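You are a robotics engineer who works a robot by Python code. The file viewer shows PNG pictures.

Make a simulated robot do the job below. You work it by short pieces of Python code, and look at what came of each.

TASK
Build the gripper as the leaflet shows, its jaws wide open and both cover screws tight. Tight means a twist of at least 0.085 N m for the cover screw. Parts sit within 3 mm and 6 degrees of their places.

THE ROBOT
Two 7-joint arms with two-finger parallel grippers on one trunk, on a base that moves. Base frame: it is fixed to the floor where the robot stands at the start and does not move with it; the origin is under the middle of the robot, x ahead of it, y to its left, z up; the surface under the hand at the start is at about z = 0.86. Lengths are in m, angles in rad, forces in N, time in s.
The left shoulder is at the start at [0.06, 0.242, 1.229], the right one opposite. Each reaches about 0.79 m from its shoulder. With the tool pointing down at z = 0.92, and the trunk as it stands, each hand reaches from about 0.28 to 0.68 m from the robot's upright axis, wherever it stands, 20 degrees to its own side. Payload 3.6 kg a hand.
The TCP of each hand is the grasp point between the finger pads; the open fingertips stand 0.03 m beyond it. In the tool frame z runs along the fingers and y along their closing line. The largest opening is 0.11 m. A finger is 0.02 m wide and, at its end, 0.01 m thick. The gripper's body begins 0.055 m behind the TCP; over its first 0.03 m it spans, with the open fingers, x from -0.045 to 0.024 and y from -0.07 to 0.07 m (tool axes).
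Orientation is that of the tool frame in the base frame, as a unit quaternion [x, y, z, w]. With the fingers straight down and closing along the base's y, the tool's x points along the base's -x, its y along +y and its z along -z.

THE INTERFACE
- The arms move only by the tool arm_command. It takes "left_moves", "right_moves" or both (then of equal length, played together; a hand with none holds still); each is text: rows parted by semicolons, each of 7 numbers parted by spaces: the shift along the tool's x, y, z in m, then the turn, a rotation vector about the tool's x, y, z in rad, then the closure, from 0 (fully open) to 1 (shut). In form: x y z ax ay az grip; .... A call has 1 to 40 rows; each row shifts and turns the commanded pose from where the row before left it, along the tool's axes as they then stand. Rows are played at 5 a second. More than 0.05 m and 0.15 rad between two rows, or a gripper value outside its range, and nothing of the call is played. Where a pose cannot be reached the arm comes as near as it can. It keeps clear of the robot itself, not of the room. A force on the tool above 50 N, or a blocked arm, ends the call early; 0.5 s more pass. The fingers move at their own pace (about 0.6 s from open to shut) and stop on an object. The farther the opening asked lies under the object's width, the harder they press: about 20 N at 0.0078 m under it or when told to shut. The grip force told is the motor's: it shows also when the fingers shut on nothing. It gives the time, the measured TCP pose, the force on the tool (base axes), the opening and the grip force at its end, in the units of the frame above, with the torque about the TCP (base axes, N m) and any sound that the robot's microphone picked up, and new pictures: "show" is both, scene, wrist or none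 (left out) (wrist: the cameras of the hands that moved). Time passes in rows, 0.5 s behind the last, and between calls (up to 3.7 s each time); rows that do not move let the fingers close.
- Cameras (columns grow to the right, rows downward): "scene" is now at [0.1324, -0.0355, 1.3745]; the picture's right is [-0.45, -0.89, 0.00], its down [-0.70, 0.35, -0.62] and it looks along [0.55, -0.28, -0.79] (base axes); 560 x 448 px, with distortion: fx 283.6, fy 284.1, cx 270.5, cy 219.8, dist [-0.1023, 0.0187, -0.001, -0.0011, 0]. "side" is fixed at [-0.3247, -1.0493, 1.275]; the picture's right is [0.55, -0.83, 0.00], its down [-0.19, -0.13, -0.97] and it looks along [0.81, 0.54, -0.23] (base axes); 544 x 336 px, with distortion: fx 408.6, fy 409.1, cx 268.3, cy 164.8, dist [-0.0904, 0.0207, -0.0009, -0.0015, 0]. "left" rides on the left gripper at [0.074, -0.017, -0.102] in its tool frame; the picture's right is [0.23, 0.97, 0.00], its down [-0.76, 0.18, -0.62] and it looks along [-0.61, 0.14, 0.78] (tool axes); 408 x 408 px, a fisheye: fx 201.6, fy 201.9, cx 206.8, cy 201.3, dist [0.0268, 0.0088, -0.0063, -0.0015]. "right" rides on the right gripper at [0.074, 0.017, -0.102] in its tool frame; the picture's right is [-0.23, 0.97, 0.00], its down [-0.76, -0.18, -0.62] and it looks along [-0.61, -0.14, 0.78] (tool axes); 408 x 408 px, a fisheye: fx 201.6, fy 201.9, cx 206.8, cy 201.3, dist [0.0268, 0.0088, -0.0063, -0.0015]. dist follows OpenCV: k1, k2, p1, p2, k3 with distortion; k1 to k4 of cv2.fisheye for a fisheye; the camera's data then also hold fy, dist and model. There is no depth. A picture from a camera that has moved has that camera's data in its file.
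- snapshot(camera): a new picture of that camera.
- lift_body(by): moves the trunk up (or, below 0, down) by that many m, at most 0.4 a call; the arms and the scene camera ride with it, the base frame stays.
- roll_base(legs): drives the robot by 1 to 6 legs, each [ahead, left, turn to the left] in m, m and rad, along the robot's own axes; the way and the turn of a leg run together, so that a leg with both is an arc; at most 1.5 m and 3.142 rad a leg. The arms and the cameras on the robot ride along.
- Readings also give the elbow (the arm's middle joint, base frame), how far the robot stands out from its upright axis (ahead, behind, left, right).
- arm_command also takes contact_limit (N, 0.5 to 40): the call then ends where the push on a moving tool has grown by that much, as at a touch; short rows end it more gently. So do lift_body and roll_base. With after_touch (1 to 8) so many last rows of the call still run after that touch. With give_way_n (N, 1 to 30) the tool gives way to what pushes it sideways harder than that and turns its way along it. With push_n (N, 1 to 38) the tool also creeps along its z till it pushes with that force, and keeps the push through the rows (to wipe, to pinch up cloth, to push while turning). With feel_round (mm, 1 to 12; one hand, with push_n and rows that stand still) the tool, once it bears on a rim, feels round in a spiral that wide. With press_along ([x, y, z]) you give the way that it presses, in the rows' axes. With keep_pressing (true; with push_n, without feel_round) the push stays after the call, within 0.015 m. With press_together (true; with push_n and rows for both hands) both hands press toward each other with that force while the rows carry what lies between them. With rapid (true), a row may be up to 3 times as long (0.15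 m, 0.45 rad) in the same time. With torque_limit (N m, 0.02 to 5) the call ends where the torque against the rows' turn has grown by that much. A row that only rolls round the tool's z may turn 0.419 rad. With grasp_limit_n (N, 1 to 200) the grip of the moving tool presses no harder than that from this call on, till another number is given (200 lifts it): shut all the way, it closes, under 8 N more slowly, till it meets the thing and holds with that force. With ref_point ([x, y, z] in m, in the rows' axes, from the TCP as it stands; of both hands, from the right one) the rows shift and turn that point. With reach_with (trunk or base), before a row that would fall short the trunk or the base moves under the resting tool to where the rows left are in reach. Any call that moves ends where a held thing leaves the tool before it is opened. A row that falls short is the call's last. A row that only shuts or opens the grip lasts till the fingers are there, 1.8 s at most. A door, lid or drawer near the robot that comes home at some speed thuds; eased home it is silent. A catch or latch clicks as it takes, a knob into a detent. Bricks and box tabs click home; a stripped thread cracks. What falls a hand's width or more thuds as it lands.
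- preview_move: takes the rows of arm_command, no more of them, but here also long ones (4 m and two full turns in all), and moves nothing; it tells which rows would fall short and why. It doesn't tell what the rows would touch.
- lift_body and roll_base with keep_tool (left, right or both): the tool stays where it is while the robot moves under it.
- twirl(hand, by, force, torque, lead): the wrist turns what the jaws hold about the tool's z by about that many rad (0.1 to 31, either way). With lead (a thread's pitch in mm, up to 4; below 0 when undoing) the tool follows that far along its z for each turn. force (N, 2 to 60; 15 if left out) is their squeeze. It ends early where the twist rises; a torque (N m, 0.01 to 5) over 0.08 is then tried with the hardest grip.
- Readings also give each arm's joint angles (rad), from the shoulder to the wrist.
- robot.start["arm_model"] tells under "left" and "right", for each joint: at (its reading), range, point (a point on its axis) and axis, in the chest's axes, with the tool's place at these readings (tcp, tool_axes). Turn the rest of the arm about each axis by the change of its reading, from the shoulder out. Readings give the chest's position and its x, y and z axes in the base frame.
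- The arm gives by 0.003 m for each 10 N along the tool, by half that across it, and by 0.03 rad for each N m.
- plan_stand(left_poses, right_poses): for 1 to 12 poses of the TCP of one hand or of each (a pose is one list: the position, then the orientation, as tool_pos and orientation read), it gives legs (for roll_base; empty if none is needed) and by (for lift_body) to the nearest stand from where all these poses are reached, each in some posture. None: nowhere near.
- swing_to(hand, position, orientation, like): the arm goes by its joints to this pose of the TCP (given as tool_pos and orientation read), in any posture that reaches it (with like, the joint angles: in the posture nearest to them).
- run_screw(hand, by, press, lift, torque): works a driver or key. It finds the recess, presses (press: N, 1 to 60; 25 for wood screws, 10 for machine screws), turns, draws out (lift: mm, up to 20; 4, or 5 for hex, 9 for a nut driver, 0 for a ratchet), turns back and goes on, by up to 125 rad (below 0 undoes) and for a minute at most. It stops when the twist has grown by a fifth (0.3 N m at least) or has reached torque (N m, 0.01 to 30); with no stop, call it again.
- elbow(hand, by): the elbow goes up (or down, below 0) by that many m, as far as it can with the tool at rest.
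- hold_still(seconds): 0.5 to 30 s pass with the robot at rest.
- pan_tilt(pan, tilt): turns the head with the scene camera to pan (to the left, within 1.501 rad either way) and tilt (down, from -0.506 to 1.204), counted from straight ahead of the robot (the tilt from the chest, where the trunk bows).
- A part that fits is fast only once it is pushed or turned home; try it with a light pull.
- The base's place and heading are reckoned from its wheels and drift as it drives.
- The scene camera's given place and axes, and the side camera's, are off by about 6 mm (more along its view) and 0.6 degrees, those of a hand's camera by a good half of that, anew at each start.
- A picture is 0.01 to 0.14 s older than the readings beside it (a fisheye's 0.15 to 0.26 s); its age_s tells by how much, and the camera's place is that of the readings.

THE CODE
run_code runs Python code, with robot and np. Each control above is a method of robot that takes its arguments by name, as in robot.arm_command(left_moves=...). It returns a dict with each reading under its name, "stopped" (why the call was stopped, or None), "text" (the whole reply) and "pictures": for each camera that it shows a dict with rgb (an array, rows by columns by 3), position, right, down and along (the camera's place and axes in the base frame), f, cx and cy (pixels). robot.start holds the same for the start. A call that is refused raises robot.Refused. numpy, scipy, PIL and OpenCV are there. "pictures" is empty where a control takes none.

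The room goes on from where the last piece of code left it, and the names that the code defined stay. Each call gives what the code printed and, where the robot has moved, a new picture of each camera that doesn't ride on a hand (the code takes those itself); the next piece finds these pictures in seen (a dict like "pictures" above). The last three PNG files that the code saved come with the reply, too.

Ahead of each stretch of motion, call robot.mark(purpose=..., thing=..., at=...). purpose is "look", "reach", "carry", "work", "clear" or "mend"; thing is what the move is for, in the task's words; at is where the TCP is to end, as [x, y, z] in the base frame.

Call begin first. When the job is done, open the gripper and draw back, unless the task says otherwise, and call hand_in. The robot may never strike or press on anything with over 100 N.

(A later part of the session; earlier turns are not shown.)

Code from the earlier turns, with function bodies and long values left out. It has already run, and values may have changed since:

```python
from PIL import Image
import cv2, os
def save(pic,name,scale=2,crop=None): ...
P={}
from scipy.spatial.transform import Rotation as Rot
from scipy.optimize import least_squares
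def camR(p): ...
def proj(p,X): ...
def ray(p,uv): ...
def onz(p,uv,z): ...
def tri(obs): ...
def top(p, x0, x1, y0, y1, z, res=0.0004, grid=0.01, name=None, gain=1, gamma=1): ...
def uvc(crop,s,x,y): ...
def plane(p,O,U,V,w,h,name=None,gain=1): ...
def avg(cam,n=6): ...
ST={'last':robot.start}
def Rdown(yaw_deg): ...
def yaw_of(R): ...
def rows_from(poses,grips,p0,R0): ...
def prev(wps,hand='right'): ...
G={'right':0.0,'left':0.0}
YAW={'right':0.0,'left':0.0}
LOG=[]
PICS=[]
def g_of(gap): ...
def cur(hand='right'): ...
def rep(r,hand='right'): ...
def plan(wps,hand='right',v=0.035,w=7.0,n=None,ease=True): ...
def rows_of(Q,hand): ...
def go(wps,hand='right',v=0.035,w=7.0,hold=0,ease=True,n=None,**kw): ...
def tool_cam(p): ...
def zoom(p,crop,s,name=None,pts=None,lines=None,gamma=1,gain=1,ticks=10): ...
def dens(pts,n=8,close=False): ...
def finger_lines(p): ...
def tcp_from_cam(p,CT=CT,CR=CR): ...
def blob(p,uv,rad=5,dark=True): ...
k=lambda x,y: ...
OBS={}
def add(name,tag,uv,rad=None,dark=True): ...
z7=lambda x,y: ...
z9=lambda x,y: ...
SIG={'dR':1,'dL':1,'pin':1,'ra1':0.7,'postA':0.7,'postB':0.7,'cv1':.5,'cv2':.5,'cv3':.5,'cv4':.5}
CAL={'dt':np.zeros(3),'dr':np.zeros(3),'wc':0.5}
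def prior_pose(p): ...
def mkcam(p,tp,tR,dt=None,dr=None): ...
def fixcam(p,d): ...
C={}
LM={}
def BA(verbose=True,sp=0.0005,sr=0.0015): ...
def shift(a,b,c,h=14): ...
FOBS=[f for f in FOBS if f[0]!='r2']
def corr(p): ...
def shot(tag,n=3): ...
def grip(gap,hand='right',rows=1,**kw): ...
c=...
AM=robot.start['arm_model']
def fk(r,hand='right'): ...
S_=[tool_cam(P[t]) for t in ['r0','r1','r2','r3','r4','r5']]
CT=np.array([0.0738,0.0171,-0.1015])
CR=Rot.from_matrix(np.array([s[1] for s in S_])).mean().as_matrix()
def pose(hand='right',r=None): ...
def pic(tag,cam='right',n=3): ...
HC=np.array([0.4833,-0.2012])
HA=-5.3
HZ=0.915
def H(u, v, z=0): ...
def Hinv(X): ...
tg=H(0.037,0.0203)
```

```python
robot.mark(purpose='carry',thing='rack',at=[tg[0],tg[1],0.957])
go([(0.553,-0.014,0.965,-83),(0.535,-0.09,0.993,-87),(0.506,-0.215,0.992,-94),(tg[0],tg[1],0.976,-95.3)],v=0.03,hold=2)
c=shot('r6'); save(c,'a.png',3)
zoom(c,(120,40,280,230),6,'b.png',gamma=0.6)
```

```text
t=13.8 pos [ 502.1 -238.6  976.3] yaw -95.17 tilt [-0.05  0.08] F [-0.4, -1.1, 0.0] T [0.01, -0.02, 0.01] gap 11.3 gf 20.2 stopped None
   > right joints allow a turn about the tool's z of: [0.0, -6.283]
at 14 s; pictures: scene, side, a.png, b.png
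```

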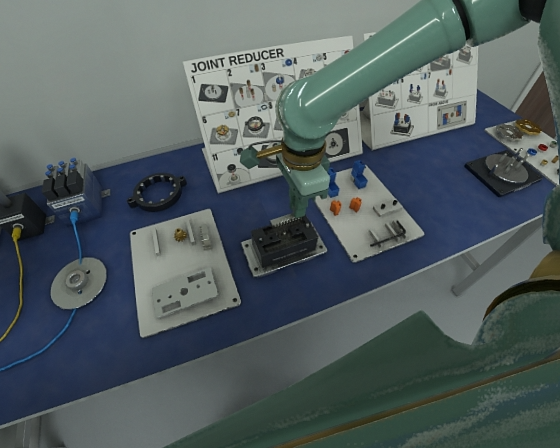

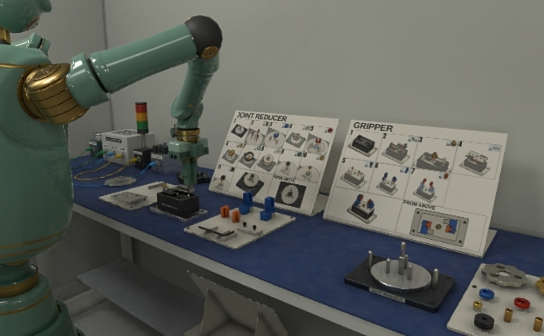

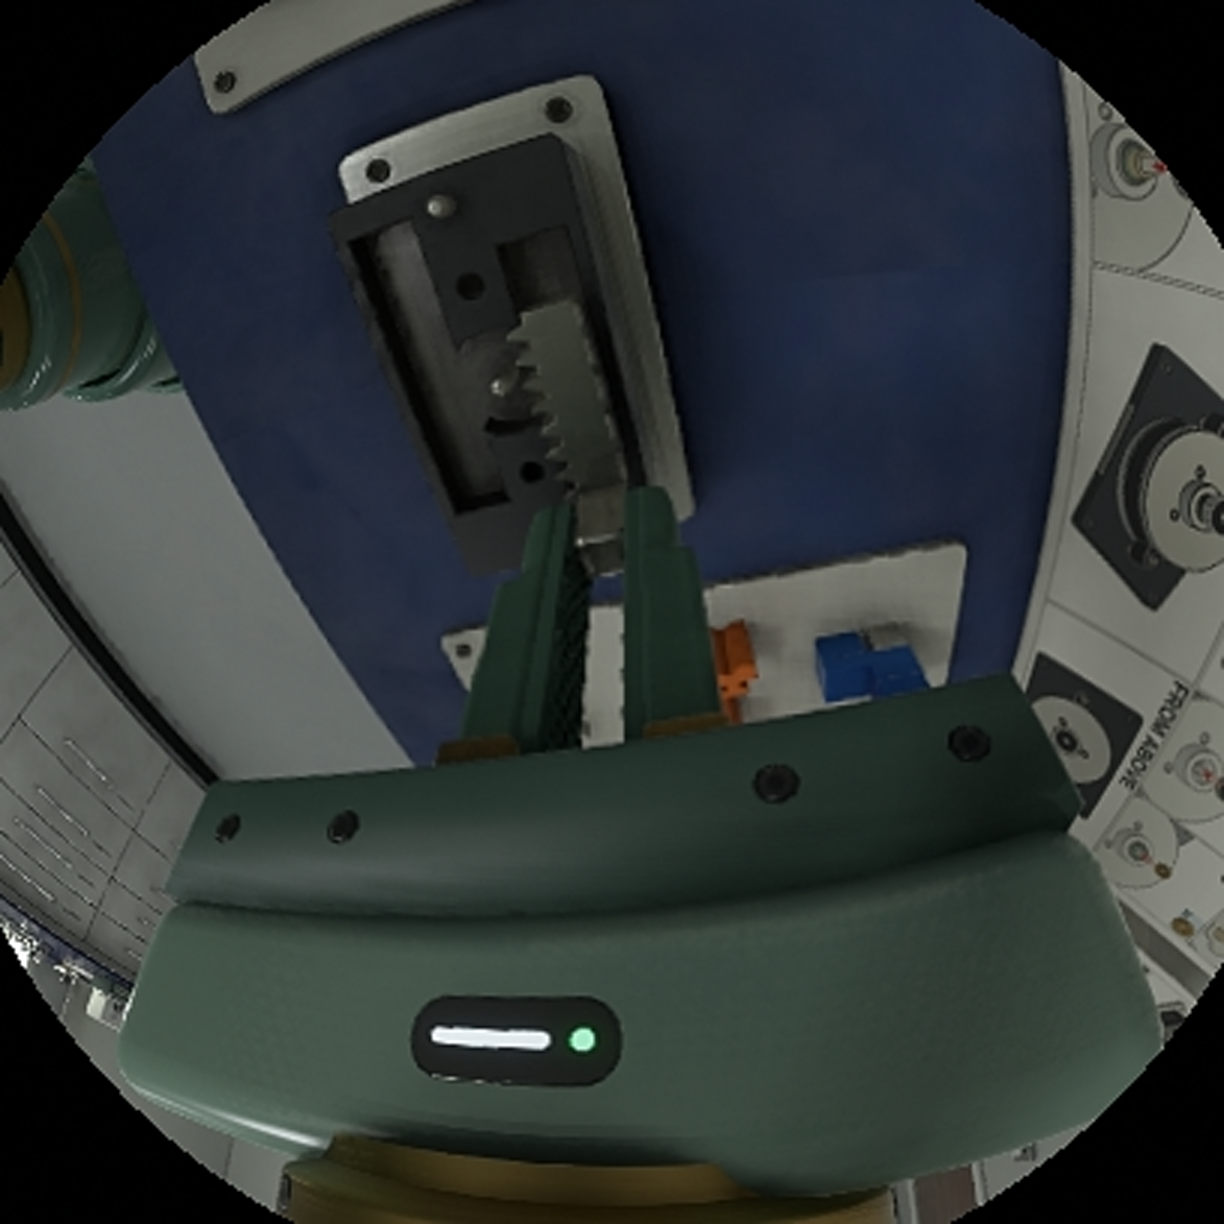

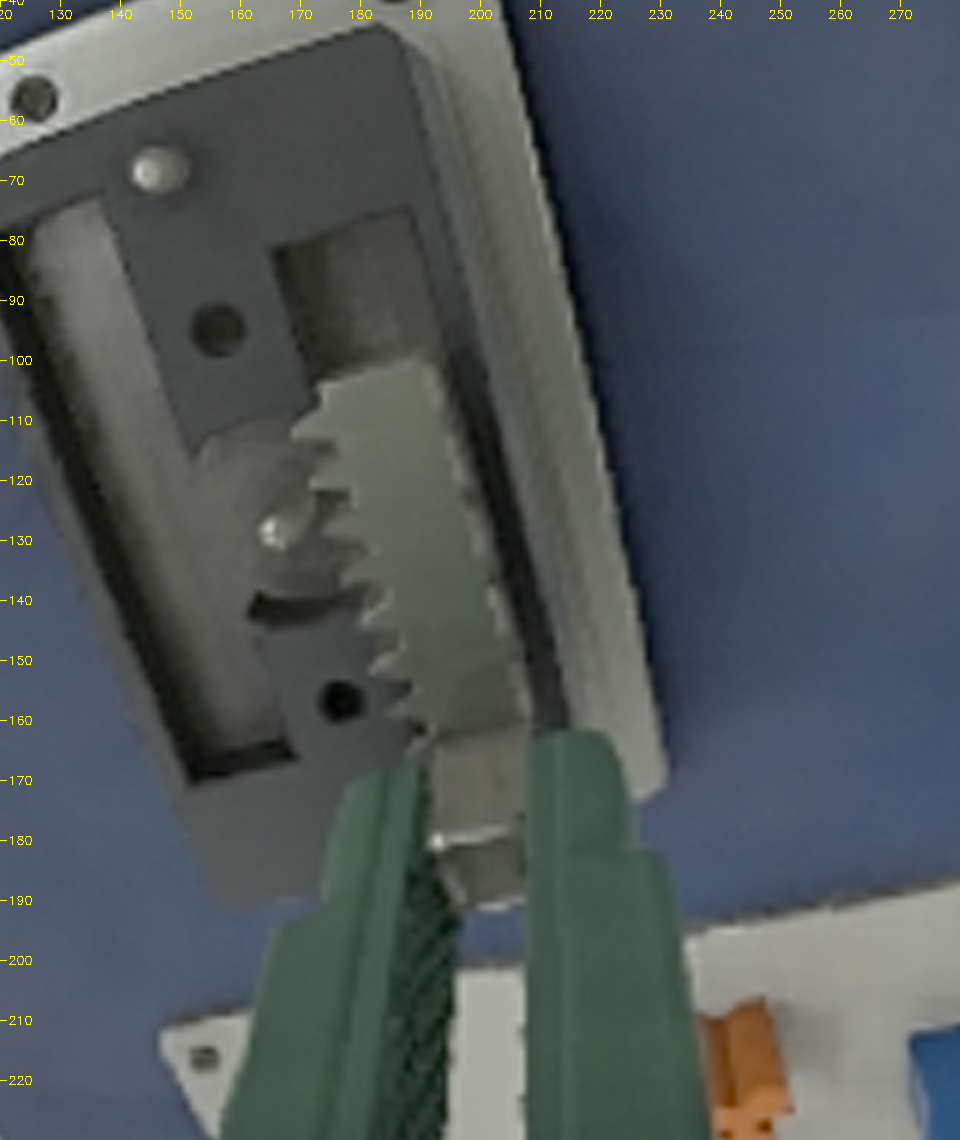

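```python
for a in [('tL1','r4',k(276,667),4.8),('tL2','r4',k(1019,139),7),('cv0','r4',k(301,461),11),('cv1','r4',k(344,612),None),('cv2','r4',k(324,550),None),('cv3','r4',k(277,362),6),('cv4','r4',k(261,277),6),('pin_b','r4',(273.3,174.9),None),('postA','r4',(199.6,185.8),None),('postB','r4',k(640,700),None),
          ('tL1','r6',k(225,81),5),('tR1','r6',k(463,650),4),('pl3','r6',k(377,171),5.5),('pl4','r6',k(558,108),6),('sL','r6',k(469,285),6.5),('sR','r6',k(531,471),5.5),('dL','r6',(145,68.6),None),('pin','r6',(165.5,128.5),None)]:
    print(a[:2],np.round(np.array(a[2]),1),np.round(add(*a),2))
FOBS+=[('r4',-1,1,(180.7,169.5)),('r4',-1,-1,(188,190.5)),('r4',1,1,(217.7,161)),('r6',-1,-1,(196.7,189.5)),('r6',1,1,(207.7,162.3))]
LOOSE={'r2','r3'}
def BA(verbose=True,sp=0.00015,sr=0.0004,show=None):
    names=[n for n in OBS if len(OBS[n])>=2]
    tags=sorted({t for n in names for t in OBS[n]}|{f[0] for f in FOBS})
    PP={t:prior_pose(P[t]) for t in tags if 'tp' in P[t]}
    X0=np.array([LM[n] if n in LM else tri([(C.get(t,P[t]),uv) for t,uv in OBS[n].items()])[0] for n in names])
    nt=len(tags); NB=11
    byt={t:([i for i,n in enumerate(names) if t in OBS[n]]) for t in tags}
    def unpack(x):
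        dt,dr,fw=x[:3],x[3:6],x[6:NB]; D=x[NB:NB+6*nt].reshape(nt,6); X=x[NB+6*nt:].reshape(-1,3); cams={}
        for t,d in zip(tags,D):
            cams[t]=mkcam(P[t],PP[t][0]+d[:3],Rot.from_rotvec(d[3:])*PP[t][1],dt,dr) if t in PP else fixcam(P[t],d)
        return dt,dr,fw,D,X,cams
    def res(x,detail=False):
        dt,dr,fw,D,X,cams=unpack(x); out=[dt/0.004,dr/0.006,fw/np.array([0.002,0.0007,0.0007,0.0004,0.0004])]; det=[]
        for t,d in zip(tags,D):
            s_=np.array([0.001]*3+[0.003]*3) if t in LOOSE else np.array([sp]*3+[sr]*3)
            out.append(d/(s_ if t in PP else np.array([0.006]*3+[0.01]*3)))
            if byt[t]:
                e=proj(cams[t],X[byt[t]])-np.array([OBS[names[i]][t] for i in byt[t]])
                out.append((e/np.array([SIG.get(names[i],0.3) for i in byt[t]])[:,None]).ravel())
                if detail: det+=[(t,names[i],np.round(ee,2)) for i,ee in zip(byt[t],e)]
        for t,s,sx,uv in FOBS:
            c=cams[t]; e=proj(c,c['tp']+c['tR'].apply([fw[3]+sx*(0.009+fw[0]),fw[4]+s*(P[t]['gap']/2+fw[1]),0.03+fw[2]]))-uv; out.append(e/0.6)
            if detail: det.append((t,'fing',np.round(e,2)))
        return det if detail else np.concatenate(out)
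    x0=np.r_[CAL['dt'],CAL['dr'],np.zeros(5+6*nt),X0.ravel()]
    s=least_squares(res,x0,x_scale=0.001,loss='soft_l1',f_scale=2,max_nfev=25)
    dt,dr,fw,D,X,cams=unpack(s.x); CAL.update(dt=dt,dr=dr,fw=fw); C.update(cams); LM.update(dict(zip(names,X)))
    sd=np.sqrt(np.diag(np.linalg.inv(s.jac.T@s.jac)))
    print('cost',round(s.cost,1),'n',len(s.fun)-len(x0),'dt',np.round(dt*1000,2),'+-',np.round(sd[:3]*1000,2),'dr',np.round(np.degrees(dr),2),'fw',np.round(fw*1000,2))
    if verbose:
        for t,d in zip(tags,D): print(t,np.round(d[:3]*1000,2),np.round(np.degrees(d[3:]),2))
        for i,n in enumerate(names):
            if show is None or n in show: print(n,np.round(X[i]*1000,1),np.round(sd[NB+6*nt+3*i:][:3]*1000,1))
        print([d for d in res(s.x,True) if np.abs(d[2]).max()>0.7])
    return s
BA(sp=0.0007,sr=0.002,verbose=False);s=BA()
```

```text
('tL1', 'r4') [ 91.7 222. ] [ 92.01 222.25]
('tL2', 'r4') [339.3  46. ] [339.26  46.3 ]
('cv0', 'r4') [100.  153.3] [ 99.84 153.4 ]
('cv1', 'r4') [114.3 203.7] [114.33 203.67]
('cv2', 'r4') [107.7 183. ] [107.67 183.  ]
('cv3', 'r4') [ 92.  120.3] [ 92.06 120.3 ]
('cv4', 'r4') [86.7 92. ] [86.85 92.33]
('pin_b', 'r4') [273.3 174.9] [273.3 174.9]
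('postA', 'r4') [199.6 185.8] [199.6 185.8]
('postB', 'r4') [213. 233.] [213. 233.]
('tL1', 'r6') [74.7 26.7] [74.55 26.9 ]
('tR1', 'r6') [154.  216.3] [154.   216.43]
('pl3', 'r6') [125.3  56.7] [125.6   56.54]
('pl4', 'r6') [185.7  35.7] [185.72  36.32]
('sL', 'r6') [156.   94.7] [156.19  94.9 ]
('sR', 'r6') [176.7 156.7] [176.94 156.94]
('dL', 'r6') [145.   68.6] [145.   68.6]
('pin', 'r6') [165.5 128.5] [165.5 128.5]
cost 21.7 n 114 dt [0.95 4.26 3.88] +- [0.75 0.61 1.06] dr [0.13 0.19 0.09] fw [ 0.82  0.86 -0.16  0.07 -0.12]
cost 26.7 n 114 dt [0.93 3.55 3.96] +- [0.69 0.58 0.98] dr [ 0.14  0.23 -0.09] fw [ 0.83  0.82 -0.15  0.14 -0.57]
r1 [-0.01 -0.03  0.02] [ 0. -0. -0.]
r2 [ 1.1  -0.66  0.04] [-0.05  0.    0.04]
r3 [-1.04 -0.38  1.94] [0.04 0.05 0.12]
r4 [ 0.06 -0.06 -0.08] [-0. -0.  0.]
r6 [-0.05  0.12  0.03] [0. 0. 0.]
sc2 [-6.24 -4.39 -3.26] [ 0.4  -0.15  0.87]
tL1 [420.  -66.2 865.9] [0.5 0.5 1. ]
tL2 [663.8  83.2 865.4] [1.1 0.6 1.9]
tR1 [ 397.4 -324.   867.1] [0.7 0.6 1.3]
pl1 [ 447.3 -270.3  871.3] [0.8 0.6 1.9]
sR [ 480.4 -229.6  916.2] [0.5 0.4 1.2]
sL [ 485.4 -174.2  916.3] [0.5 0.5 1.2]
cv0 [473.2  15.3 874. ] [0.5 0.5 1.1]
pl4 [ 519.2 -133.3  870.6] [0.4 0.5 1.2]
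pl3 [ 459.4 -127.7  870.1] [0.5 0.6 1.3]
pin_b [606.9 -11.9 887.8] [0.5 0.6 1.2]
cv1 [469.2 -34.2 877.3] [0.6 0.7 1.2]
cv2 [471.3 -11.9 876.6] [0.6 0.6 1.2]
cv3 [475.4  43.  872.3] [0.7 0.6 1.3]
cv4 [477.4  65.  871.4] [0.7 0.6 1.3]
dR [ 478.2 -251.   923. ] [1.1 1.1 3.6]
dL [ 487.4 -152.5  923.2] [0.7 0.8 1.9]
pin [ 482.5 -201.8  919.3] [0.7 0.7 2. ]
ra1 [574.3 -32.7 876.9] [0.8 0.8 1.5]
postB [558.4 -59.6 896.7] [0.6 0.8 1.3]
postA [553.  -10.3 897.5] [0.6 1.  1.8]
[('r3', 'fing', array([-0.22, -0.81])), ('r3', 'fing', array([-0.43,  1.38])), ('r1', 'fing', array([ 0.09, -0.82])), ('r6', 'fing', array([ 0.43, -0.78])), ('r6', 'fing', array([0.11, 0.85]))]
at 14 s; pictures: none, as the robot has not moved
```

```python
s=BA(False,sp=0.0004,sr=0.001)
print({n:np.round(LM[n]*1000,2) for n in ['sL','sR','pin','dL','tL1','postA']})
def rect(c,O,U,V,ur,vr,res=0.0001,grid=0.005,name=None,gamma=0.6,gain=1,lines=None,dots=True):
    us=np.arange(ur[0],ur[1],res); vs=np.arange(vr[1],vr[0],-res)
    Vg,Ug=np.meshgrid(vs,us,indexing='ij')
    uv=proj(c,O+Ug[...,None]*U+Vg[...,None]*V).astype(np.float32)
    src=(255*np.clip(c['rgb'].astype(np.float32)/255*gain,0,1)**gamma).astype(np.float32)
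    im=np.clip(cv2.remap(src,uv[...,0],uv[...,1],cv2.INTER_CUBIC),0,255).astype(np.uint8).copy()
    gu=np.arange(np.ceil(ur[0]/grid)*grid,ur[1],grid); gv=np.arange(np.ceil(vr[0]/grid)*grid,vr[1],grid)
    for v in gv:
        r=int(round((vr[1]-v)/res)); cv2.putText(im,'%.0f'%(v*1000),(2,r+4),0,0.38,(255,255,0),1)
        if dots:
            for u in gu: cv2.circle(im,(int(round((u-ur[0])/res)),r),1,(255,0,0),-1)
    for u in gu: cv2.putText(im,'%.0f'%(u*1000),(int(round((u-ur[0])/res))-9,12),0,0.38,(255,255,0),1)
    for L in (lines or []):
        col=(0,255,255)
        if isinstance(L,tuple): L,col=L
        pts=np.array([[(u-ur[0])/res*16,(vr[1]-v)/res*16] for u,v in L]).round().astype(np.int32); cv2.polylines(im,[pts],False,col,1,cv2.LINE_AA,4)
    if name: Image.fromarray(im).save(name)
    return im
def topH(c,z,ur=(-0.065,0.065),vr=(-0.036,0.036),**kw):
    O=H(0,0,z); return rect(c,O,H(1,0,z)-O,H(0,1,z)-O,ur,vr,**kw)
HC=(LM['sL'][:2]+LM['sR'][:2])/2; HZ=(LM['sL'][2]+LM['sR'][2])/2; d=LM['sL']-LM['sR']; HA=-np.degrees(np.arctan2(d[0],d[1])); print(HC,HZ,HA,np.linalg.norm(d))
c=C['r6']; zb=c['tp'][2]-(0.9161-0.8650); print('TCP',Hinv(c['tp'])*1000,yaw_of(c['tR'])-HA,'rack bottom over rim',(zb-HZ)*1000)
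topH(c,0,name='a.png',gamma=0.5)
topH(c,zb+0.010-HZ,name='b.png',gamma=0.6)
topH(C['r2'],0,name='c.png',gamma=0.5)
```

```text
cost 24.0 n 114 dt [0.96 4.01 3.86] +- [0.72 0.57 1.02] dr [0.13 0.21 0.02] fw [ 0.82  0.85 -0.15  0.11 -0.26]
{'sL': array([ 485.72, -173.71,  916.31]), 'sR': array([ 480.59, -229.11,  916.19]), 'pin': array([ 482.72, -201.31,  919.35]), 'dL': array([ 487.75, -151.98,  923.3 ]), 'tL1': array([420.64, -65.67, 866.14]), 'postA': array([553.56, -10.21, 897.58])}
[ 0.48315406 -0.20140838] 0.9162500245854497 -5.285093001938035 0.05563003493197561
TCP [34.69264825 22.09771665 60.13805117] -89.87637016575036 rack bottom over rim 9.038051172806426
at 14 s; pictures: a.png, b.png, c.png
```

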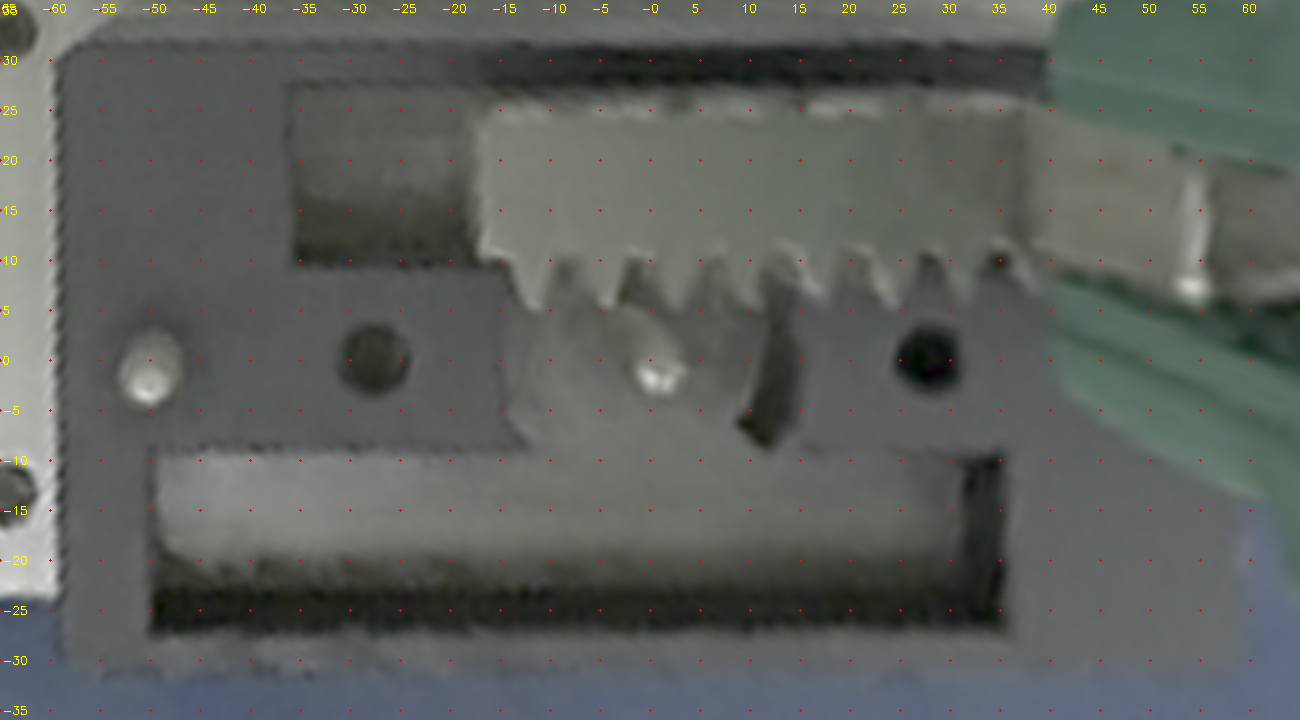

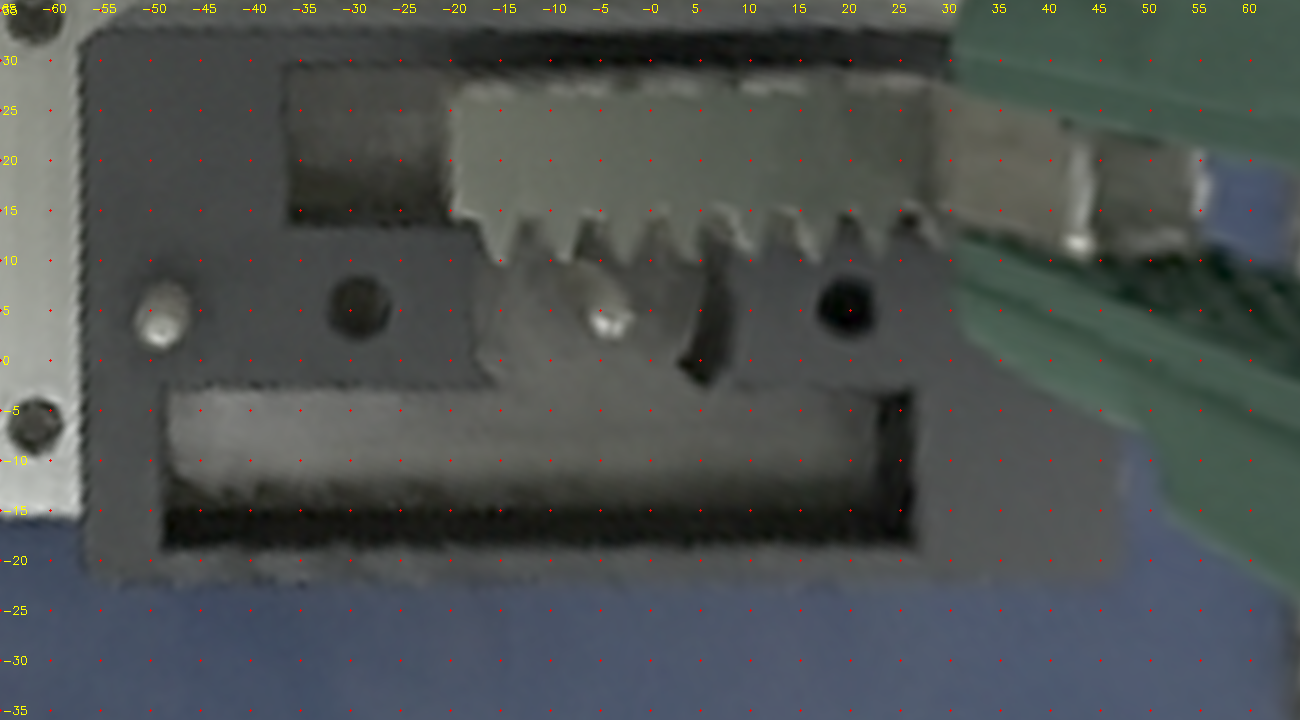

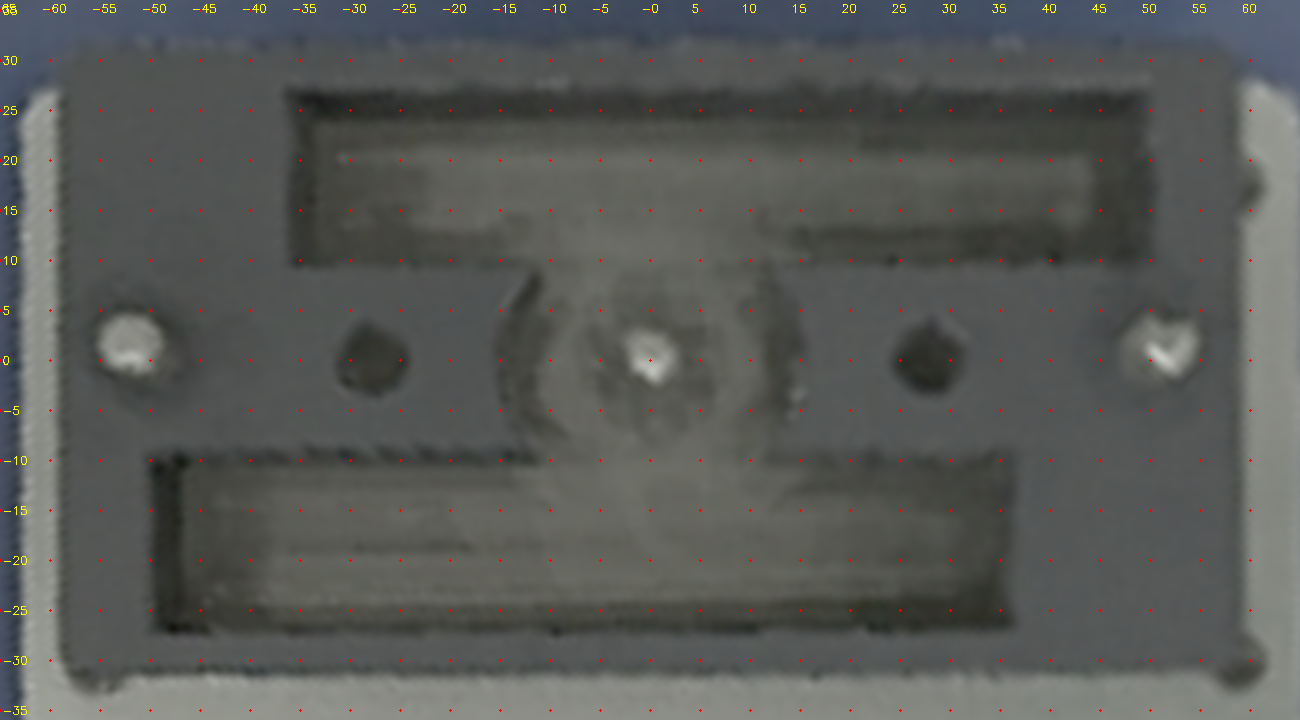

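```python
def rel(d=(0,0,0),dyaw=0,n=2,hold=2,g=None,tilt=False,hand='right',**kw):
    # relative move in base axes (m), yaw in degrees
    p0,R0=pose(hand); d=np.array(d,float)
    R1=Rot.from_euler('z',dyaw,degrees=True)*R0
    if tilt: R1=Rdown(yaw_of(R1))
    rv=(R1*R0.inv()).as_rotvec()
    g0=G[hand]; g1=g0 if g is None else g
    ps=[(p0+d*(i+1)/n,Rot.from_rotvec(rv*(i+1)/n)*R0) for i in range(n)]; gs=[g0+(g1-g0)*(i+1)/n for i in range(n)]
    ps+=[ps[-1]]*hold; gs+=[g1]*hold
    r=robot.arm_command(**{hand+'_moves':rows_from(ps,gs,p0,R0)},**kw); G[hand]=g1; YAW[hand]+=dyaw
    rep(r,hand); p1,R2=pose(hand); print('   moved',np.round((p1-p0)*1000,2),'asked',np.round(d*1000,2),'H',np.round(Hinv(p1)*1000,2),'yawH %.2f'%(yaw_of(R2)-HA)); return r
def dH(du,dv,dz): return H(du/1000,dv/1000,dz/1000)-H(0,0,0)
rel(dH(2.8,-0.55,-6),-0.6,n=2)
c=shot('r7')
zb=c['tp'][2]-(0.9161-0.8650); print((zb-HZ)*1000)
im1=topH(c,0,vr=(-0.012,0.036),gamma=0.5); im2=topH(c,zb+0.010-HZ,vr=(0,0.036),gamma=0.6)
Image.fromarray(np.vstack([im1,im2])).save('a.png')
```

```text
t=14.7 pos [ 499.6 -241.   969.6] yaw -95.57 tilt [-0.11  0.05] F [-0.3, -0.5, -0.6] T [-0.02, -0.02, -0.01] gap 11.3 gf 20.1 stopped None
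   > right joints allow a turn about the tool's z of: [0.0, -6.283]
   moved [-2.5  -2.38 -6.74] asked [-0.81 -2.74 -6.  ] H [37.9  20.05 53.33] yawH -90.29
2.227495622251441
at 15 s; pictures: scene, side, a.png
```

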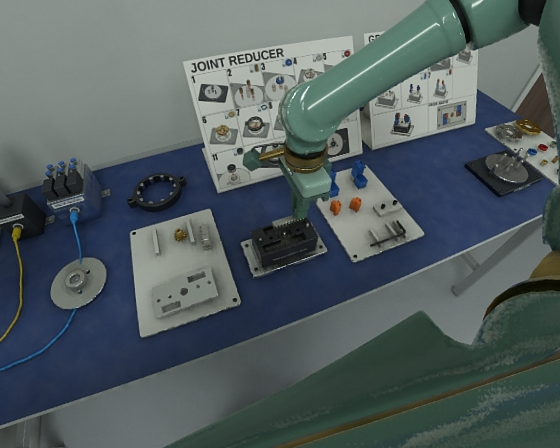

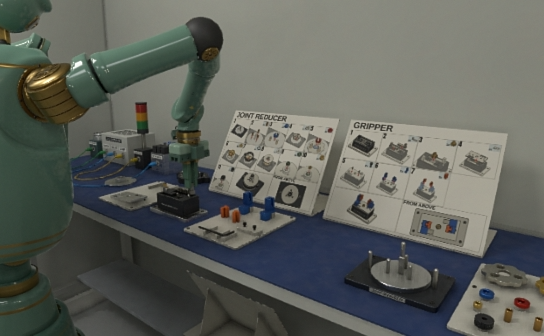

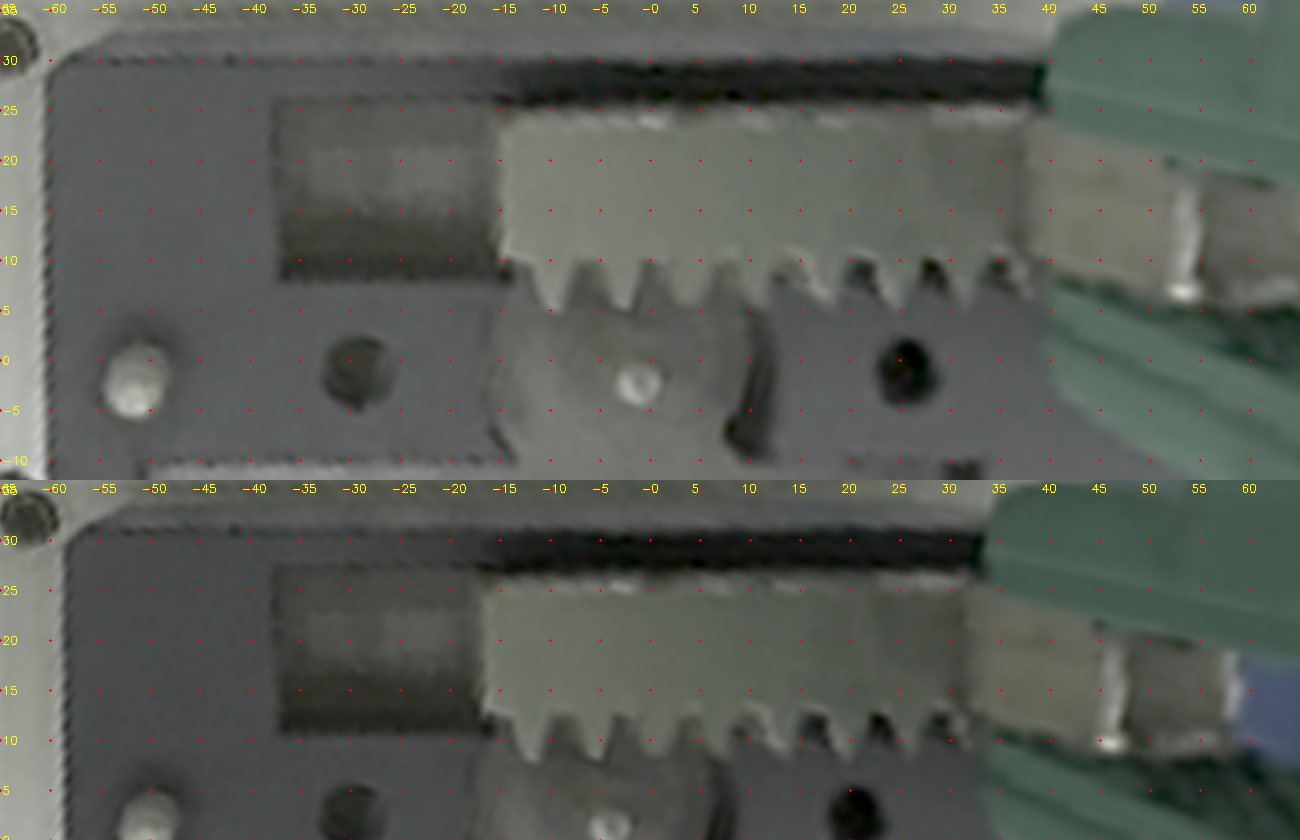

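```python
def steps(ds,dyaws=None,gs=None,hand='right',**kw):
    p0,R0=pose(hand); ps=[];p=p0.copy();R=R0
    for i,d in enumerate(ds):
        p=p+np.array(d); 
        if dyaws is not None: R=Rot.from_euler('z',dyaws[i],degrees=True)*R
        ps.append((p,R))
    gs=gs if gs is not None else [G[hand]]*len(ds)
    r=robot.arm_command(**{hand+'_moves':rows_from(ps,gs,p0,R0)},**kw)
    if not r['stopped']: G[hand]=gs[-1]
    if dyaws is not None and not r['stopped']: YAW[hand]+=sum(dyaws)
    rep(r,hand); p1,R2=pose(hand); print('   moved',np.round((p1-p0)*1000,2),'asked',np.round((p-p0)*1000,2),'H',np.round(Hinv(p1)*1000,2),'yawH %.2f'%(yaw_of(R2)-HA)); return r
def pose(hand='right',r=None):
    if hand=='right' and r is None:
        p=robot.snapshot(camera='right')['pictures']['right']; p['tp'],p['tR']=pose('right',ST['last']); return prior_pose(p)
    r=r or ST['last']; return np.array(r[hand+'_tool_pos'],float),Rot.from_quat(r[hand+'_orientation'])
CAL['wc']=0.5
r=steps([dH(-1,0,-0.7)]*2+[dH(0,0,-1)]*15,contact_limit=3)
```

```text
t=18.7 pos [ 499.8 -240.5  955.1] yaw -95.66 tilt [-0.09  0.03] F [-0.3, -0.2, -1.0] T [-0.04, 0.01, -0.01] gap 11.3 gf 19.7 stopped stopped in row 17 (right hand): the force on the tool changed by as much as was asked; the commanded pose now lies on the row's line, as far along as the tool got
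   > right joints allow a turn about the tool's z of: [0.0, -6.283]
   > stopped in row 17 (right hand): the force on the tool changed by as much as was asked; the commanded pose now lies on the row's line, as far along as the tool got
   moved [ -0.21   0.31 -14.42] asked [  0.18   1.99 -16.4 ] H [37.43 20.18 38.82] yawH -90.37
at 19 s; pictures: scene, side
```

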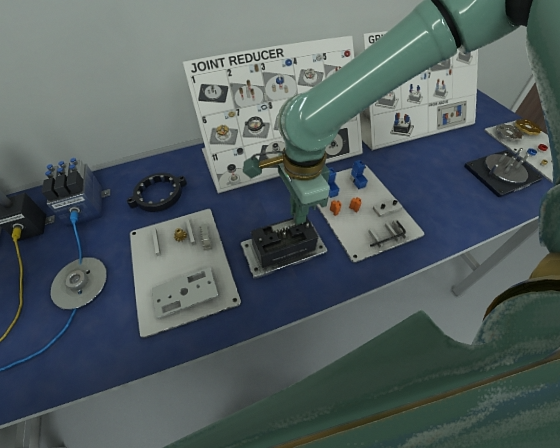

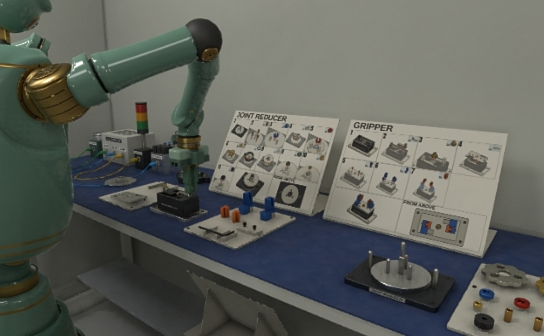

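```python
c=shot('r8')
topH(c,0,name='a.png',gamma=0.5)
zoom(avg('side',4),(140,160,220,230),12,'b.png',gamma=0.7)
```

```text
at 19 s; pictures: a.png, b.png
```

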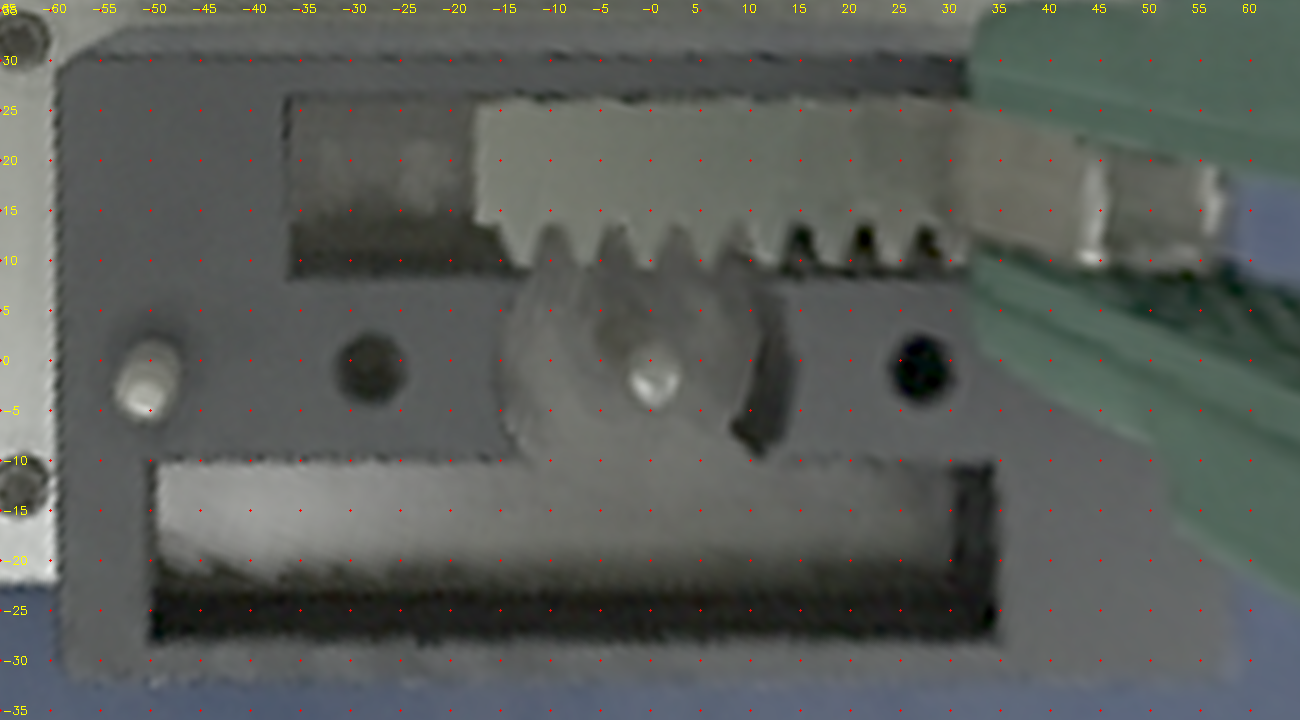

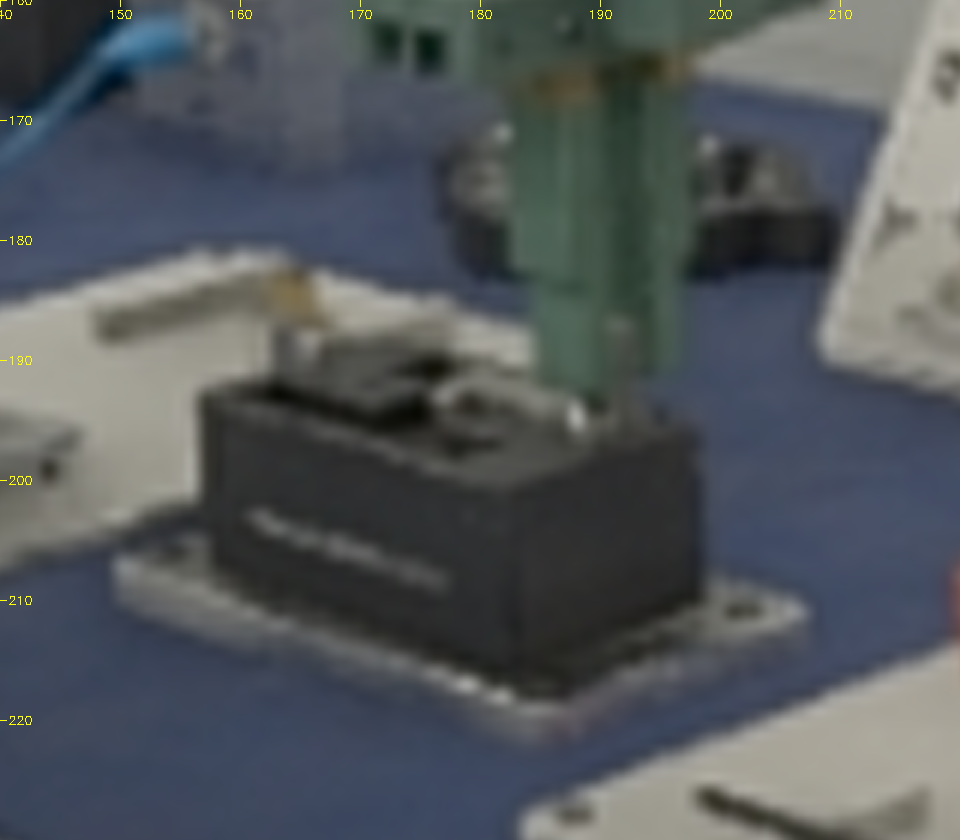

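```python
robot.mark(purpose='work',thing='rack',at=list(H(0.040,0.021,0.039)))
r=steps([dH(0.6,0,0.1)]*3+[dH(0.6,0,0)]*5,contact_limit=3)
```

```text
t=20.7 pos [ 500.1 -243.4  954. ] yaw -95.74 tilt [-0.35  0.11] F [-2.2, 1.3, 1.0] T [0.05, 0.1, -0.01] gap 11.3 gf 19.9 stopped None
   > right joints allow a turn about the tool's z of: [0.0, -6.283]
   moved [ 0.34 -2.82 -1.03] asked [-0.44 -4.78  0.3 ] H [40.21 20.77 37.79] yawH -90.45
at 21 s; pictures: scene, side
```

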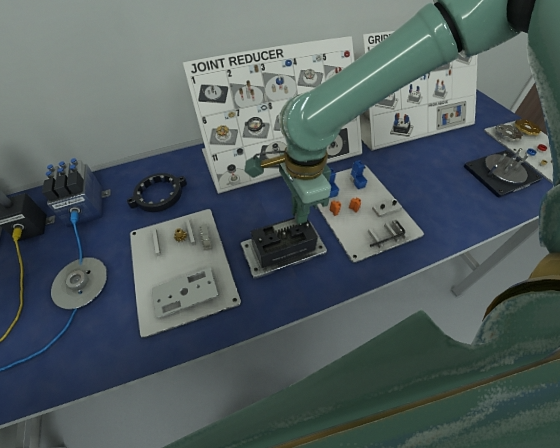

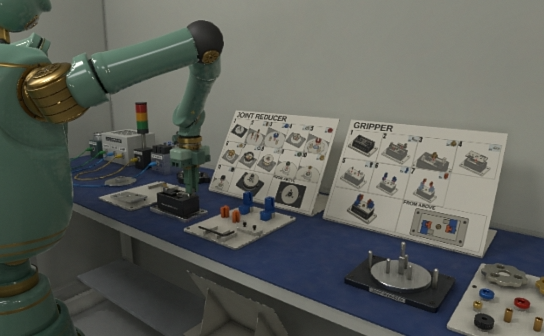

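```python
c=shot('r9')
def hfix(tag,names=('sL','sR','pl3','pl4','tL1','tR1'),verbose=True,keep=True,extra=()):
    # refine tool pose of a picture from fixed dark landmarks
    p=P[tag]; tp,tR=prior_pose(p); c=mkcam(p,tp,tR); obs=[]
    RAD={'sL':0.0036,'sR':0.0036}
    for n in names:
        uv=proj(c,LM[n]); rr=np.linalg.norm(LM[n]-c['position']); rad=200*RAD.get(n,0.0042)/rr+1.6
        b=blob(p,uv,rad+0.7); b=blob(p,b,rad); obs.append((n,b))
    obs+=list(extra)
    def res(x):
        cc=mkcam(p,tp+x[:3],Rot.from_rotvec(x[3:])*tR)
        return np.r_[x[:3]/0.0007,x[3:]/0.0013,np.concatenate([(proj(cc,LM[n])-b)/(0.25 if n in('sL','sR') else 0.4) for n,b in obs])]
    s=least_squares(res,np.zeros(6),x_scale=0.001,loss='soft_l1',f_scale=1.5); x=s.x
    cc=mkcam(p,tp+x[:3],Rot.from_rotvec(x[3:])*tR); C[tag]=cc
    if keep:
        for n,b in obs: OBS[n][tag]=np.array(b)
    if verbose: print(tag,'fix',np.round(x[:3]*1000,2),np.round(np.degrees(x[3:]),2),'TCP H',np.round(Hinv(cc['tp'])*1000,2),'yawH %.2f'%(yaw_of(cc['tR'])-HA),[(n,np.round(proj(cc,LM[n])-b,1).tolist()) for n,b in obs])
    return cc
for t in ['r7','r8','r9']: c=hfix(t,('sL','sR','pl3','pl4','tL1'))
topH(c,0,name='a.png',gamma=0.5)
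```

```text
r7 fix [ 1.01 -1.78  1.53] [ 0.02 -0.01 -0.02] TCP H [39.4  21.59 54.77] yawH -90.36 [('sL', [0.1, 0.2]), ('sR', [0.1, 0.1]), ('pl3', [-0.9, -2.1]), ('pl4', [0.1, -0.1]), ('tL1', [0.1, -0.1])]
r8 fix [ 1.   -0.36  0.36] [-0.02 -0.02  0.01] TCP H [37.7  21.21 39.18] yawH -90.36 [('sL', [-0.1, -0.1]), ('sR', [0.2, 0.2]), ('pl3', [-0.6, -1.0]), ('pl4', [0.1, -0.2]), ('tL1', [5.0, 6.2])]
r9 fix [ 0.52 -0.81  1.33] [-0.02 -0.02  0.01] TCP H [40.97 21.37 39.12] yawH -90.45 [('sL', [-0.1, -0.1]), ('sR', [0.1, 0.4]), ('pl3', [-0.7, -1.5]), ('pl4', [0.3, -0.3]), ('tL1', [4.5, 3.5])]
at 21 s; pictures: a.png
```

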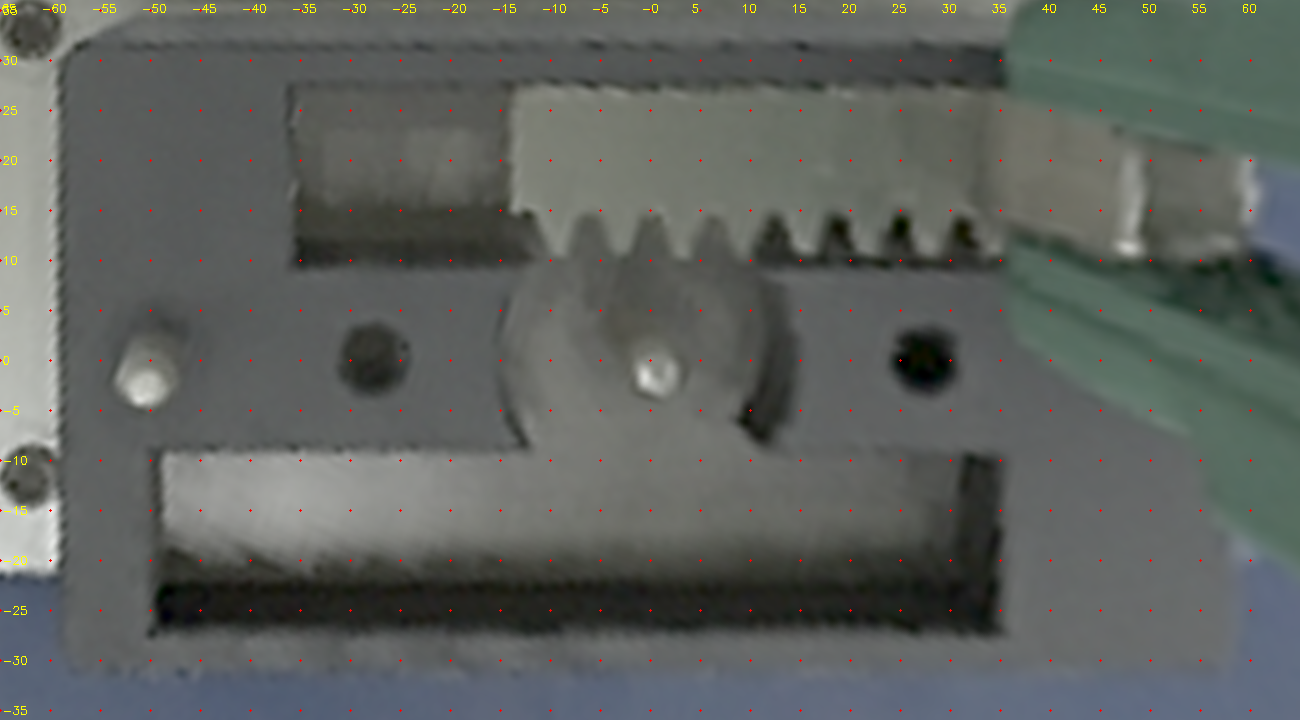

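```python
for t in ['r7','r8','r9']:
    OBS['pl3'].pop(t,None)
for t in ['r8','r9']: OBS['tL1'].pop(t,None)
ims=[top(C[t],0.54,0.625,-0.085,-0.035,0.8755,res=0.00012,grid=0.005,gamma=0.9,gain=1.3) for t in ['r2','r4','sc2']]
Image.fromarray(np.hstack(ims)).save('a.png'); print(LM['postB'])
print(prev([(0.50,-0.243,0.985,-95),(0.53,-0.15,0.985,40),(0.559,-0.0593,0.96,175),(0.559,-0.0593,0.915,175),(0.466,-0.161,0.96,84.5)])['text'])
```

```text
[ 0.55882051 -0.05938765  0.89686378]
every row is in reach
at 21 s; pictures: scene, side, a.png
```

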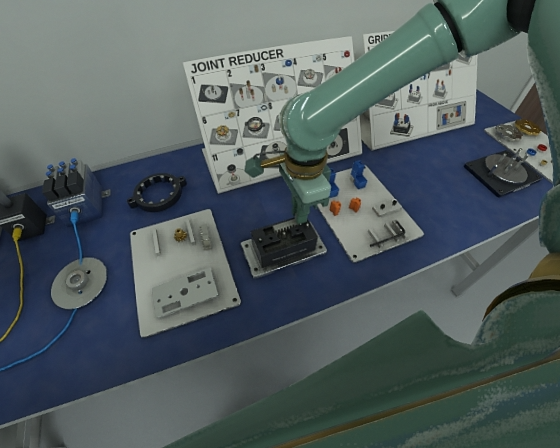

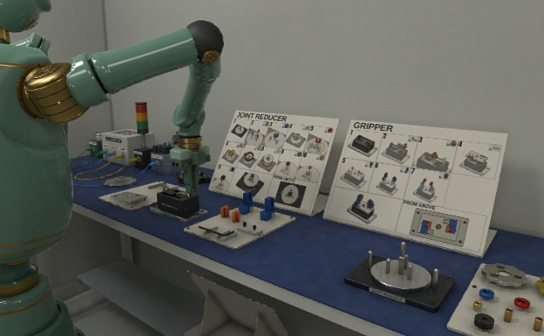

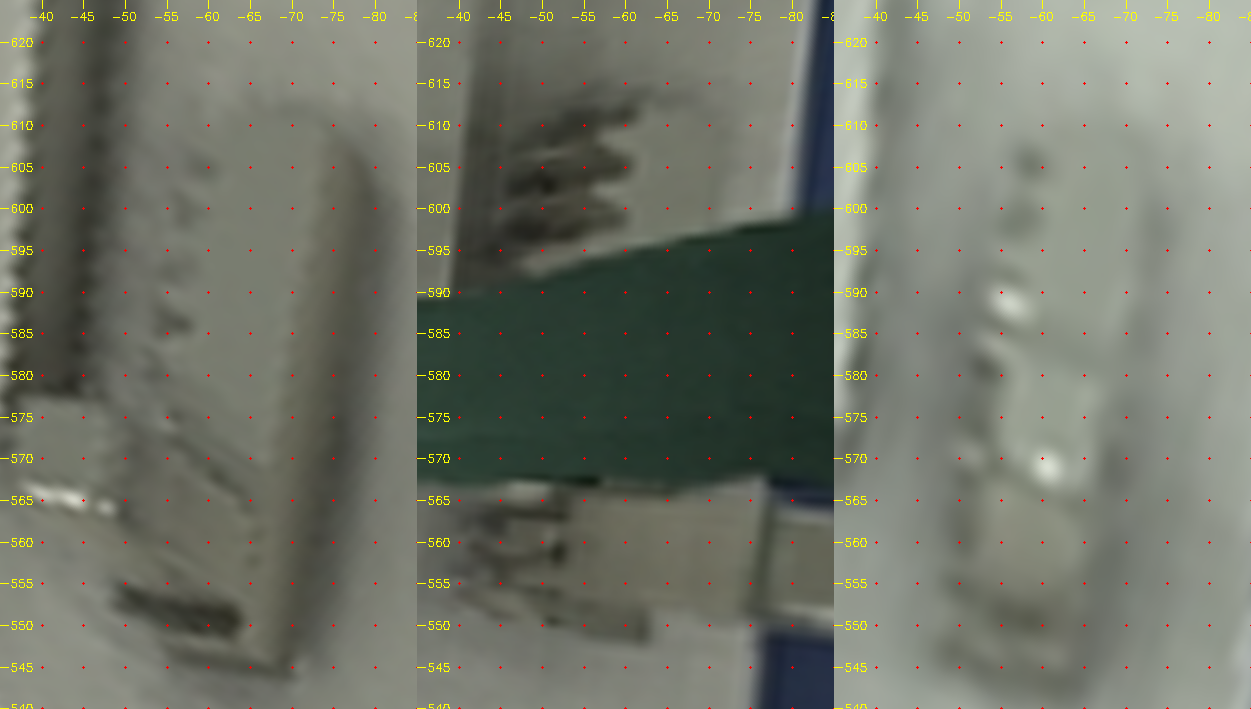

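```python
p0,y0=cur()
robot.mark(purpose='clear',thing='rack',at=[p0[0],p0[1],0.978])
g=g_of(0.017)
steps([(0,0,0)]+[(0,0,0.004),(0,0,0.008),(0,0,0.012)],gs=[g]*4)
robot.mark(purpose='reach',thing='rack',at=[0.5588,-0.0594,0.945])
go([(0.515,-0.20,0.99,-20,g_of(0.022)),(0.55,-0.09,0.985,110,g_of(0.028)),(0.5588,-0.0594,0.945,171.2,g_of(0.028))],w=8.2,ease=False,hold=2)
c=shot('r10'); save(c,'a.png',3)
top(c,0.535,0.63,-0.095,0.01,0.8755,res=0.0001,grid=0.005,gamma=0.9,gain=1.2,name='b.png')
```

```text
t=22.2 pos [ 498.3 -243.2  979.2] yaw -95.63 tilt [ 0.14 -0.15] F [-0.4, -0.4, 0.3] T [-0.04, 0.05, -0.03] gap 17.1 gf 0.1 stopped None
   > right joints allow a turn about the tool's z of: [0.0, -6.283]
   moved [-1.83  0.13 25.16] asked [ 0.  0. 24.] H [40.25 18.94 62.95] yawH -90.35
t=29.6 pos [559.2 -61.  945.1] yaw 171.30 tilt [-0.12  0.16] F [-0.7, 0.1, 0.2] T [0.0, 0.01, 0.0] gap 27.4 gf 0.1 stopped None
   > right joints allow a turn about the tool's z of: [4.712, -1.92]
at 30 s; pictures: scene, side, a.png, b.png
```

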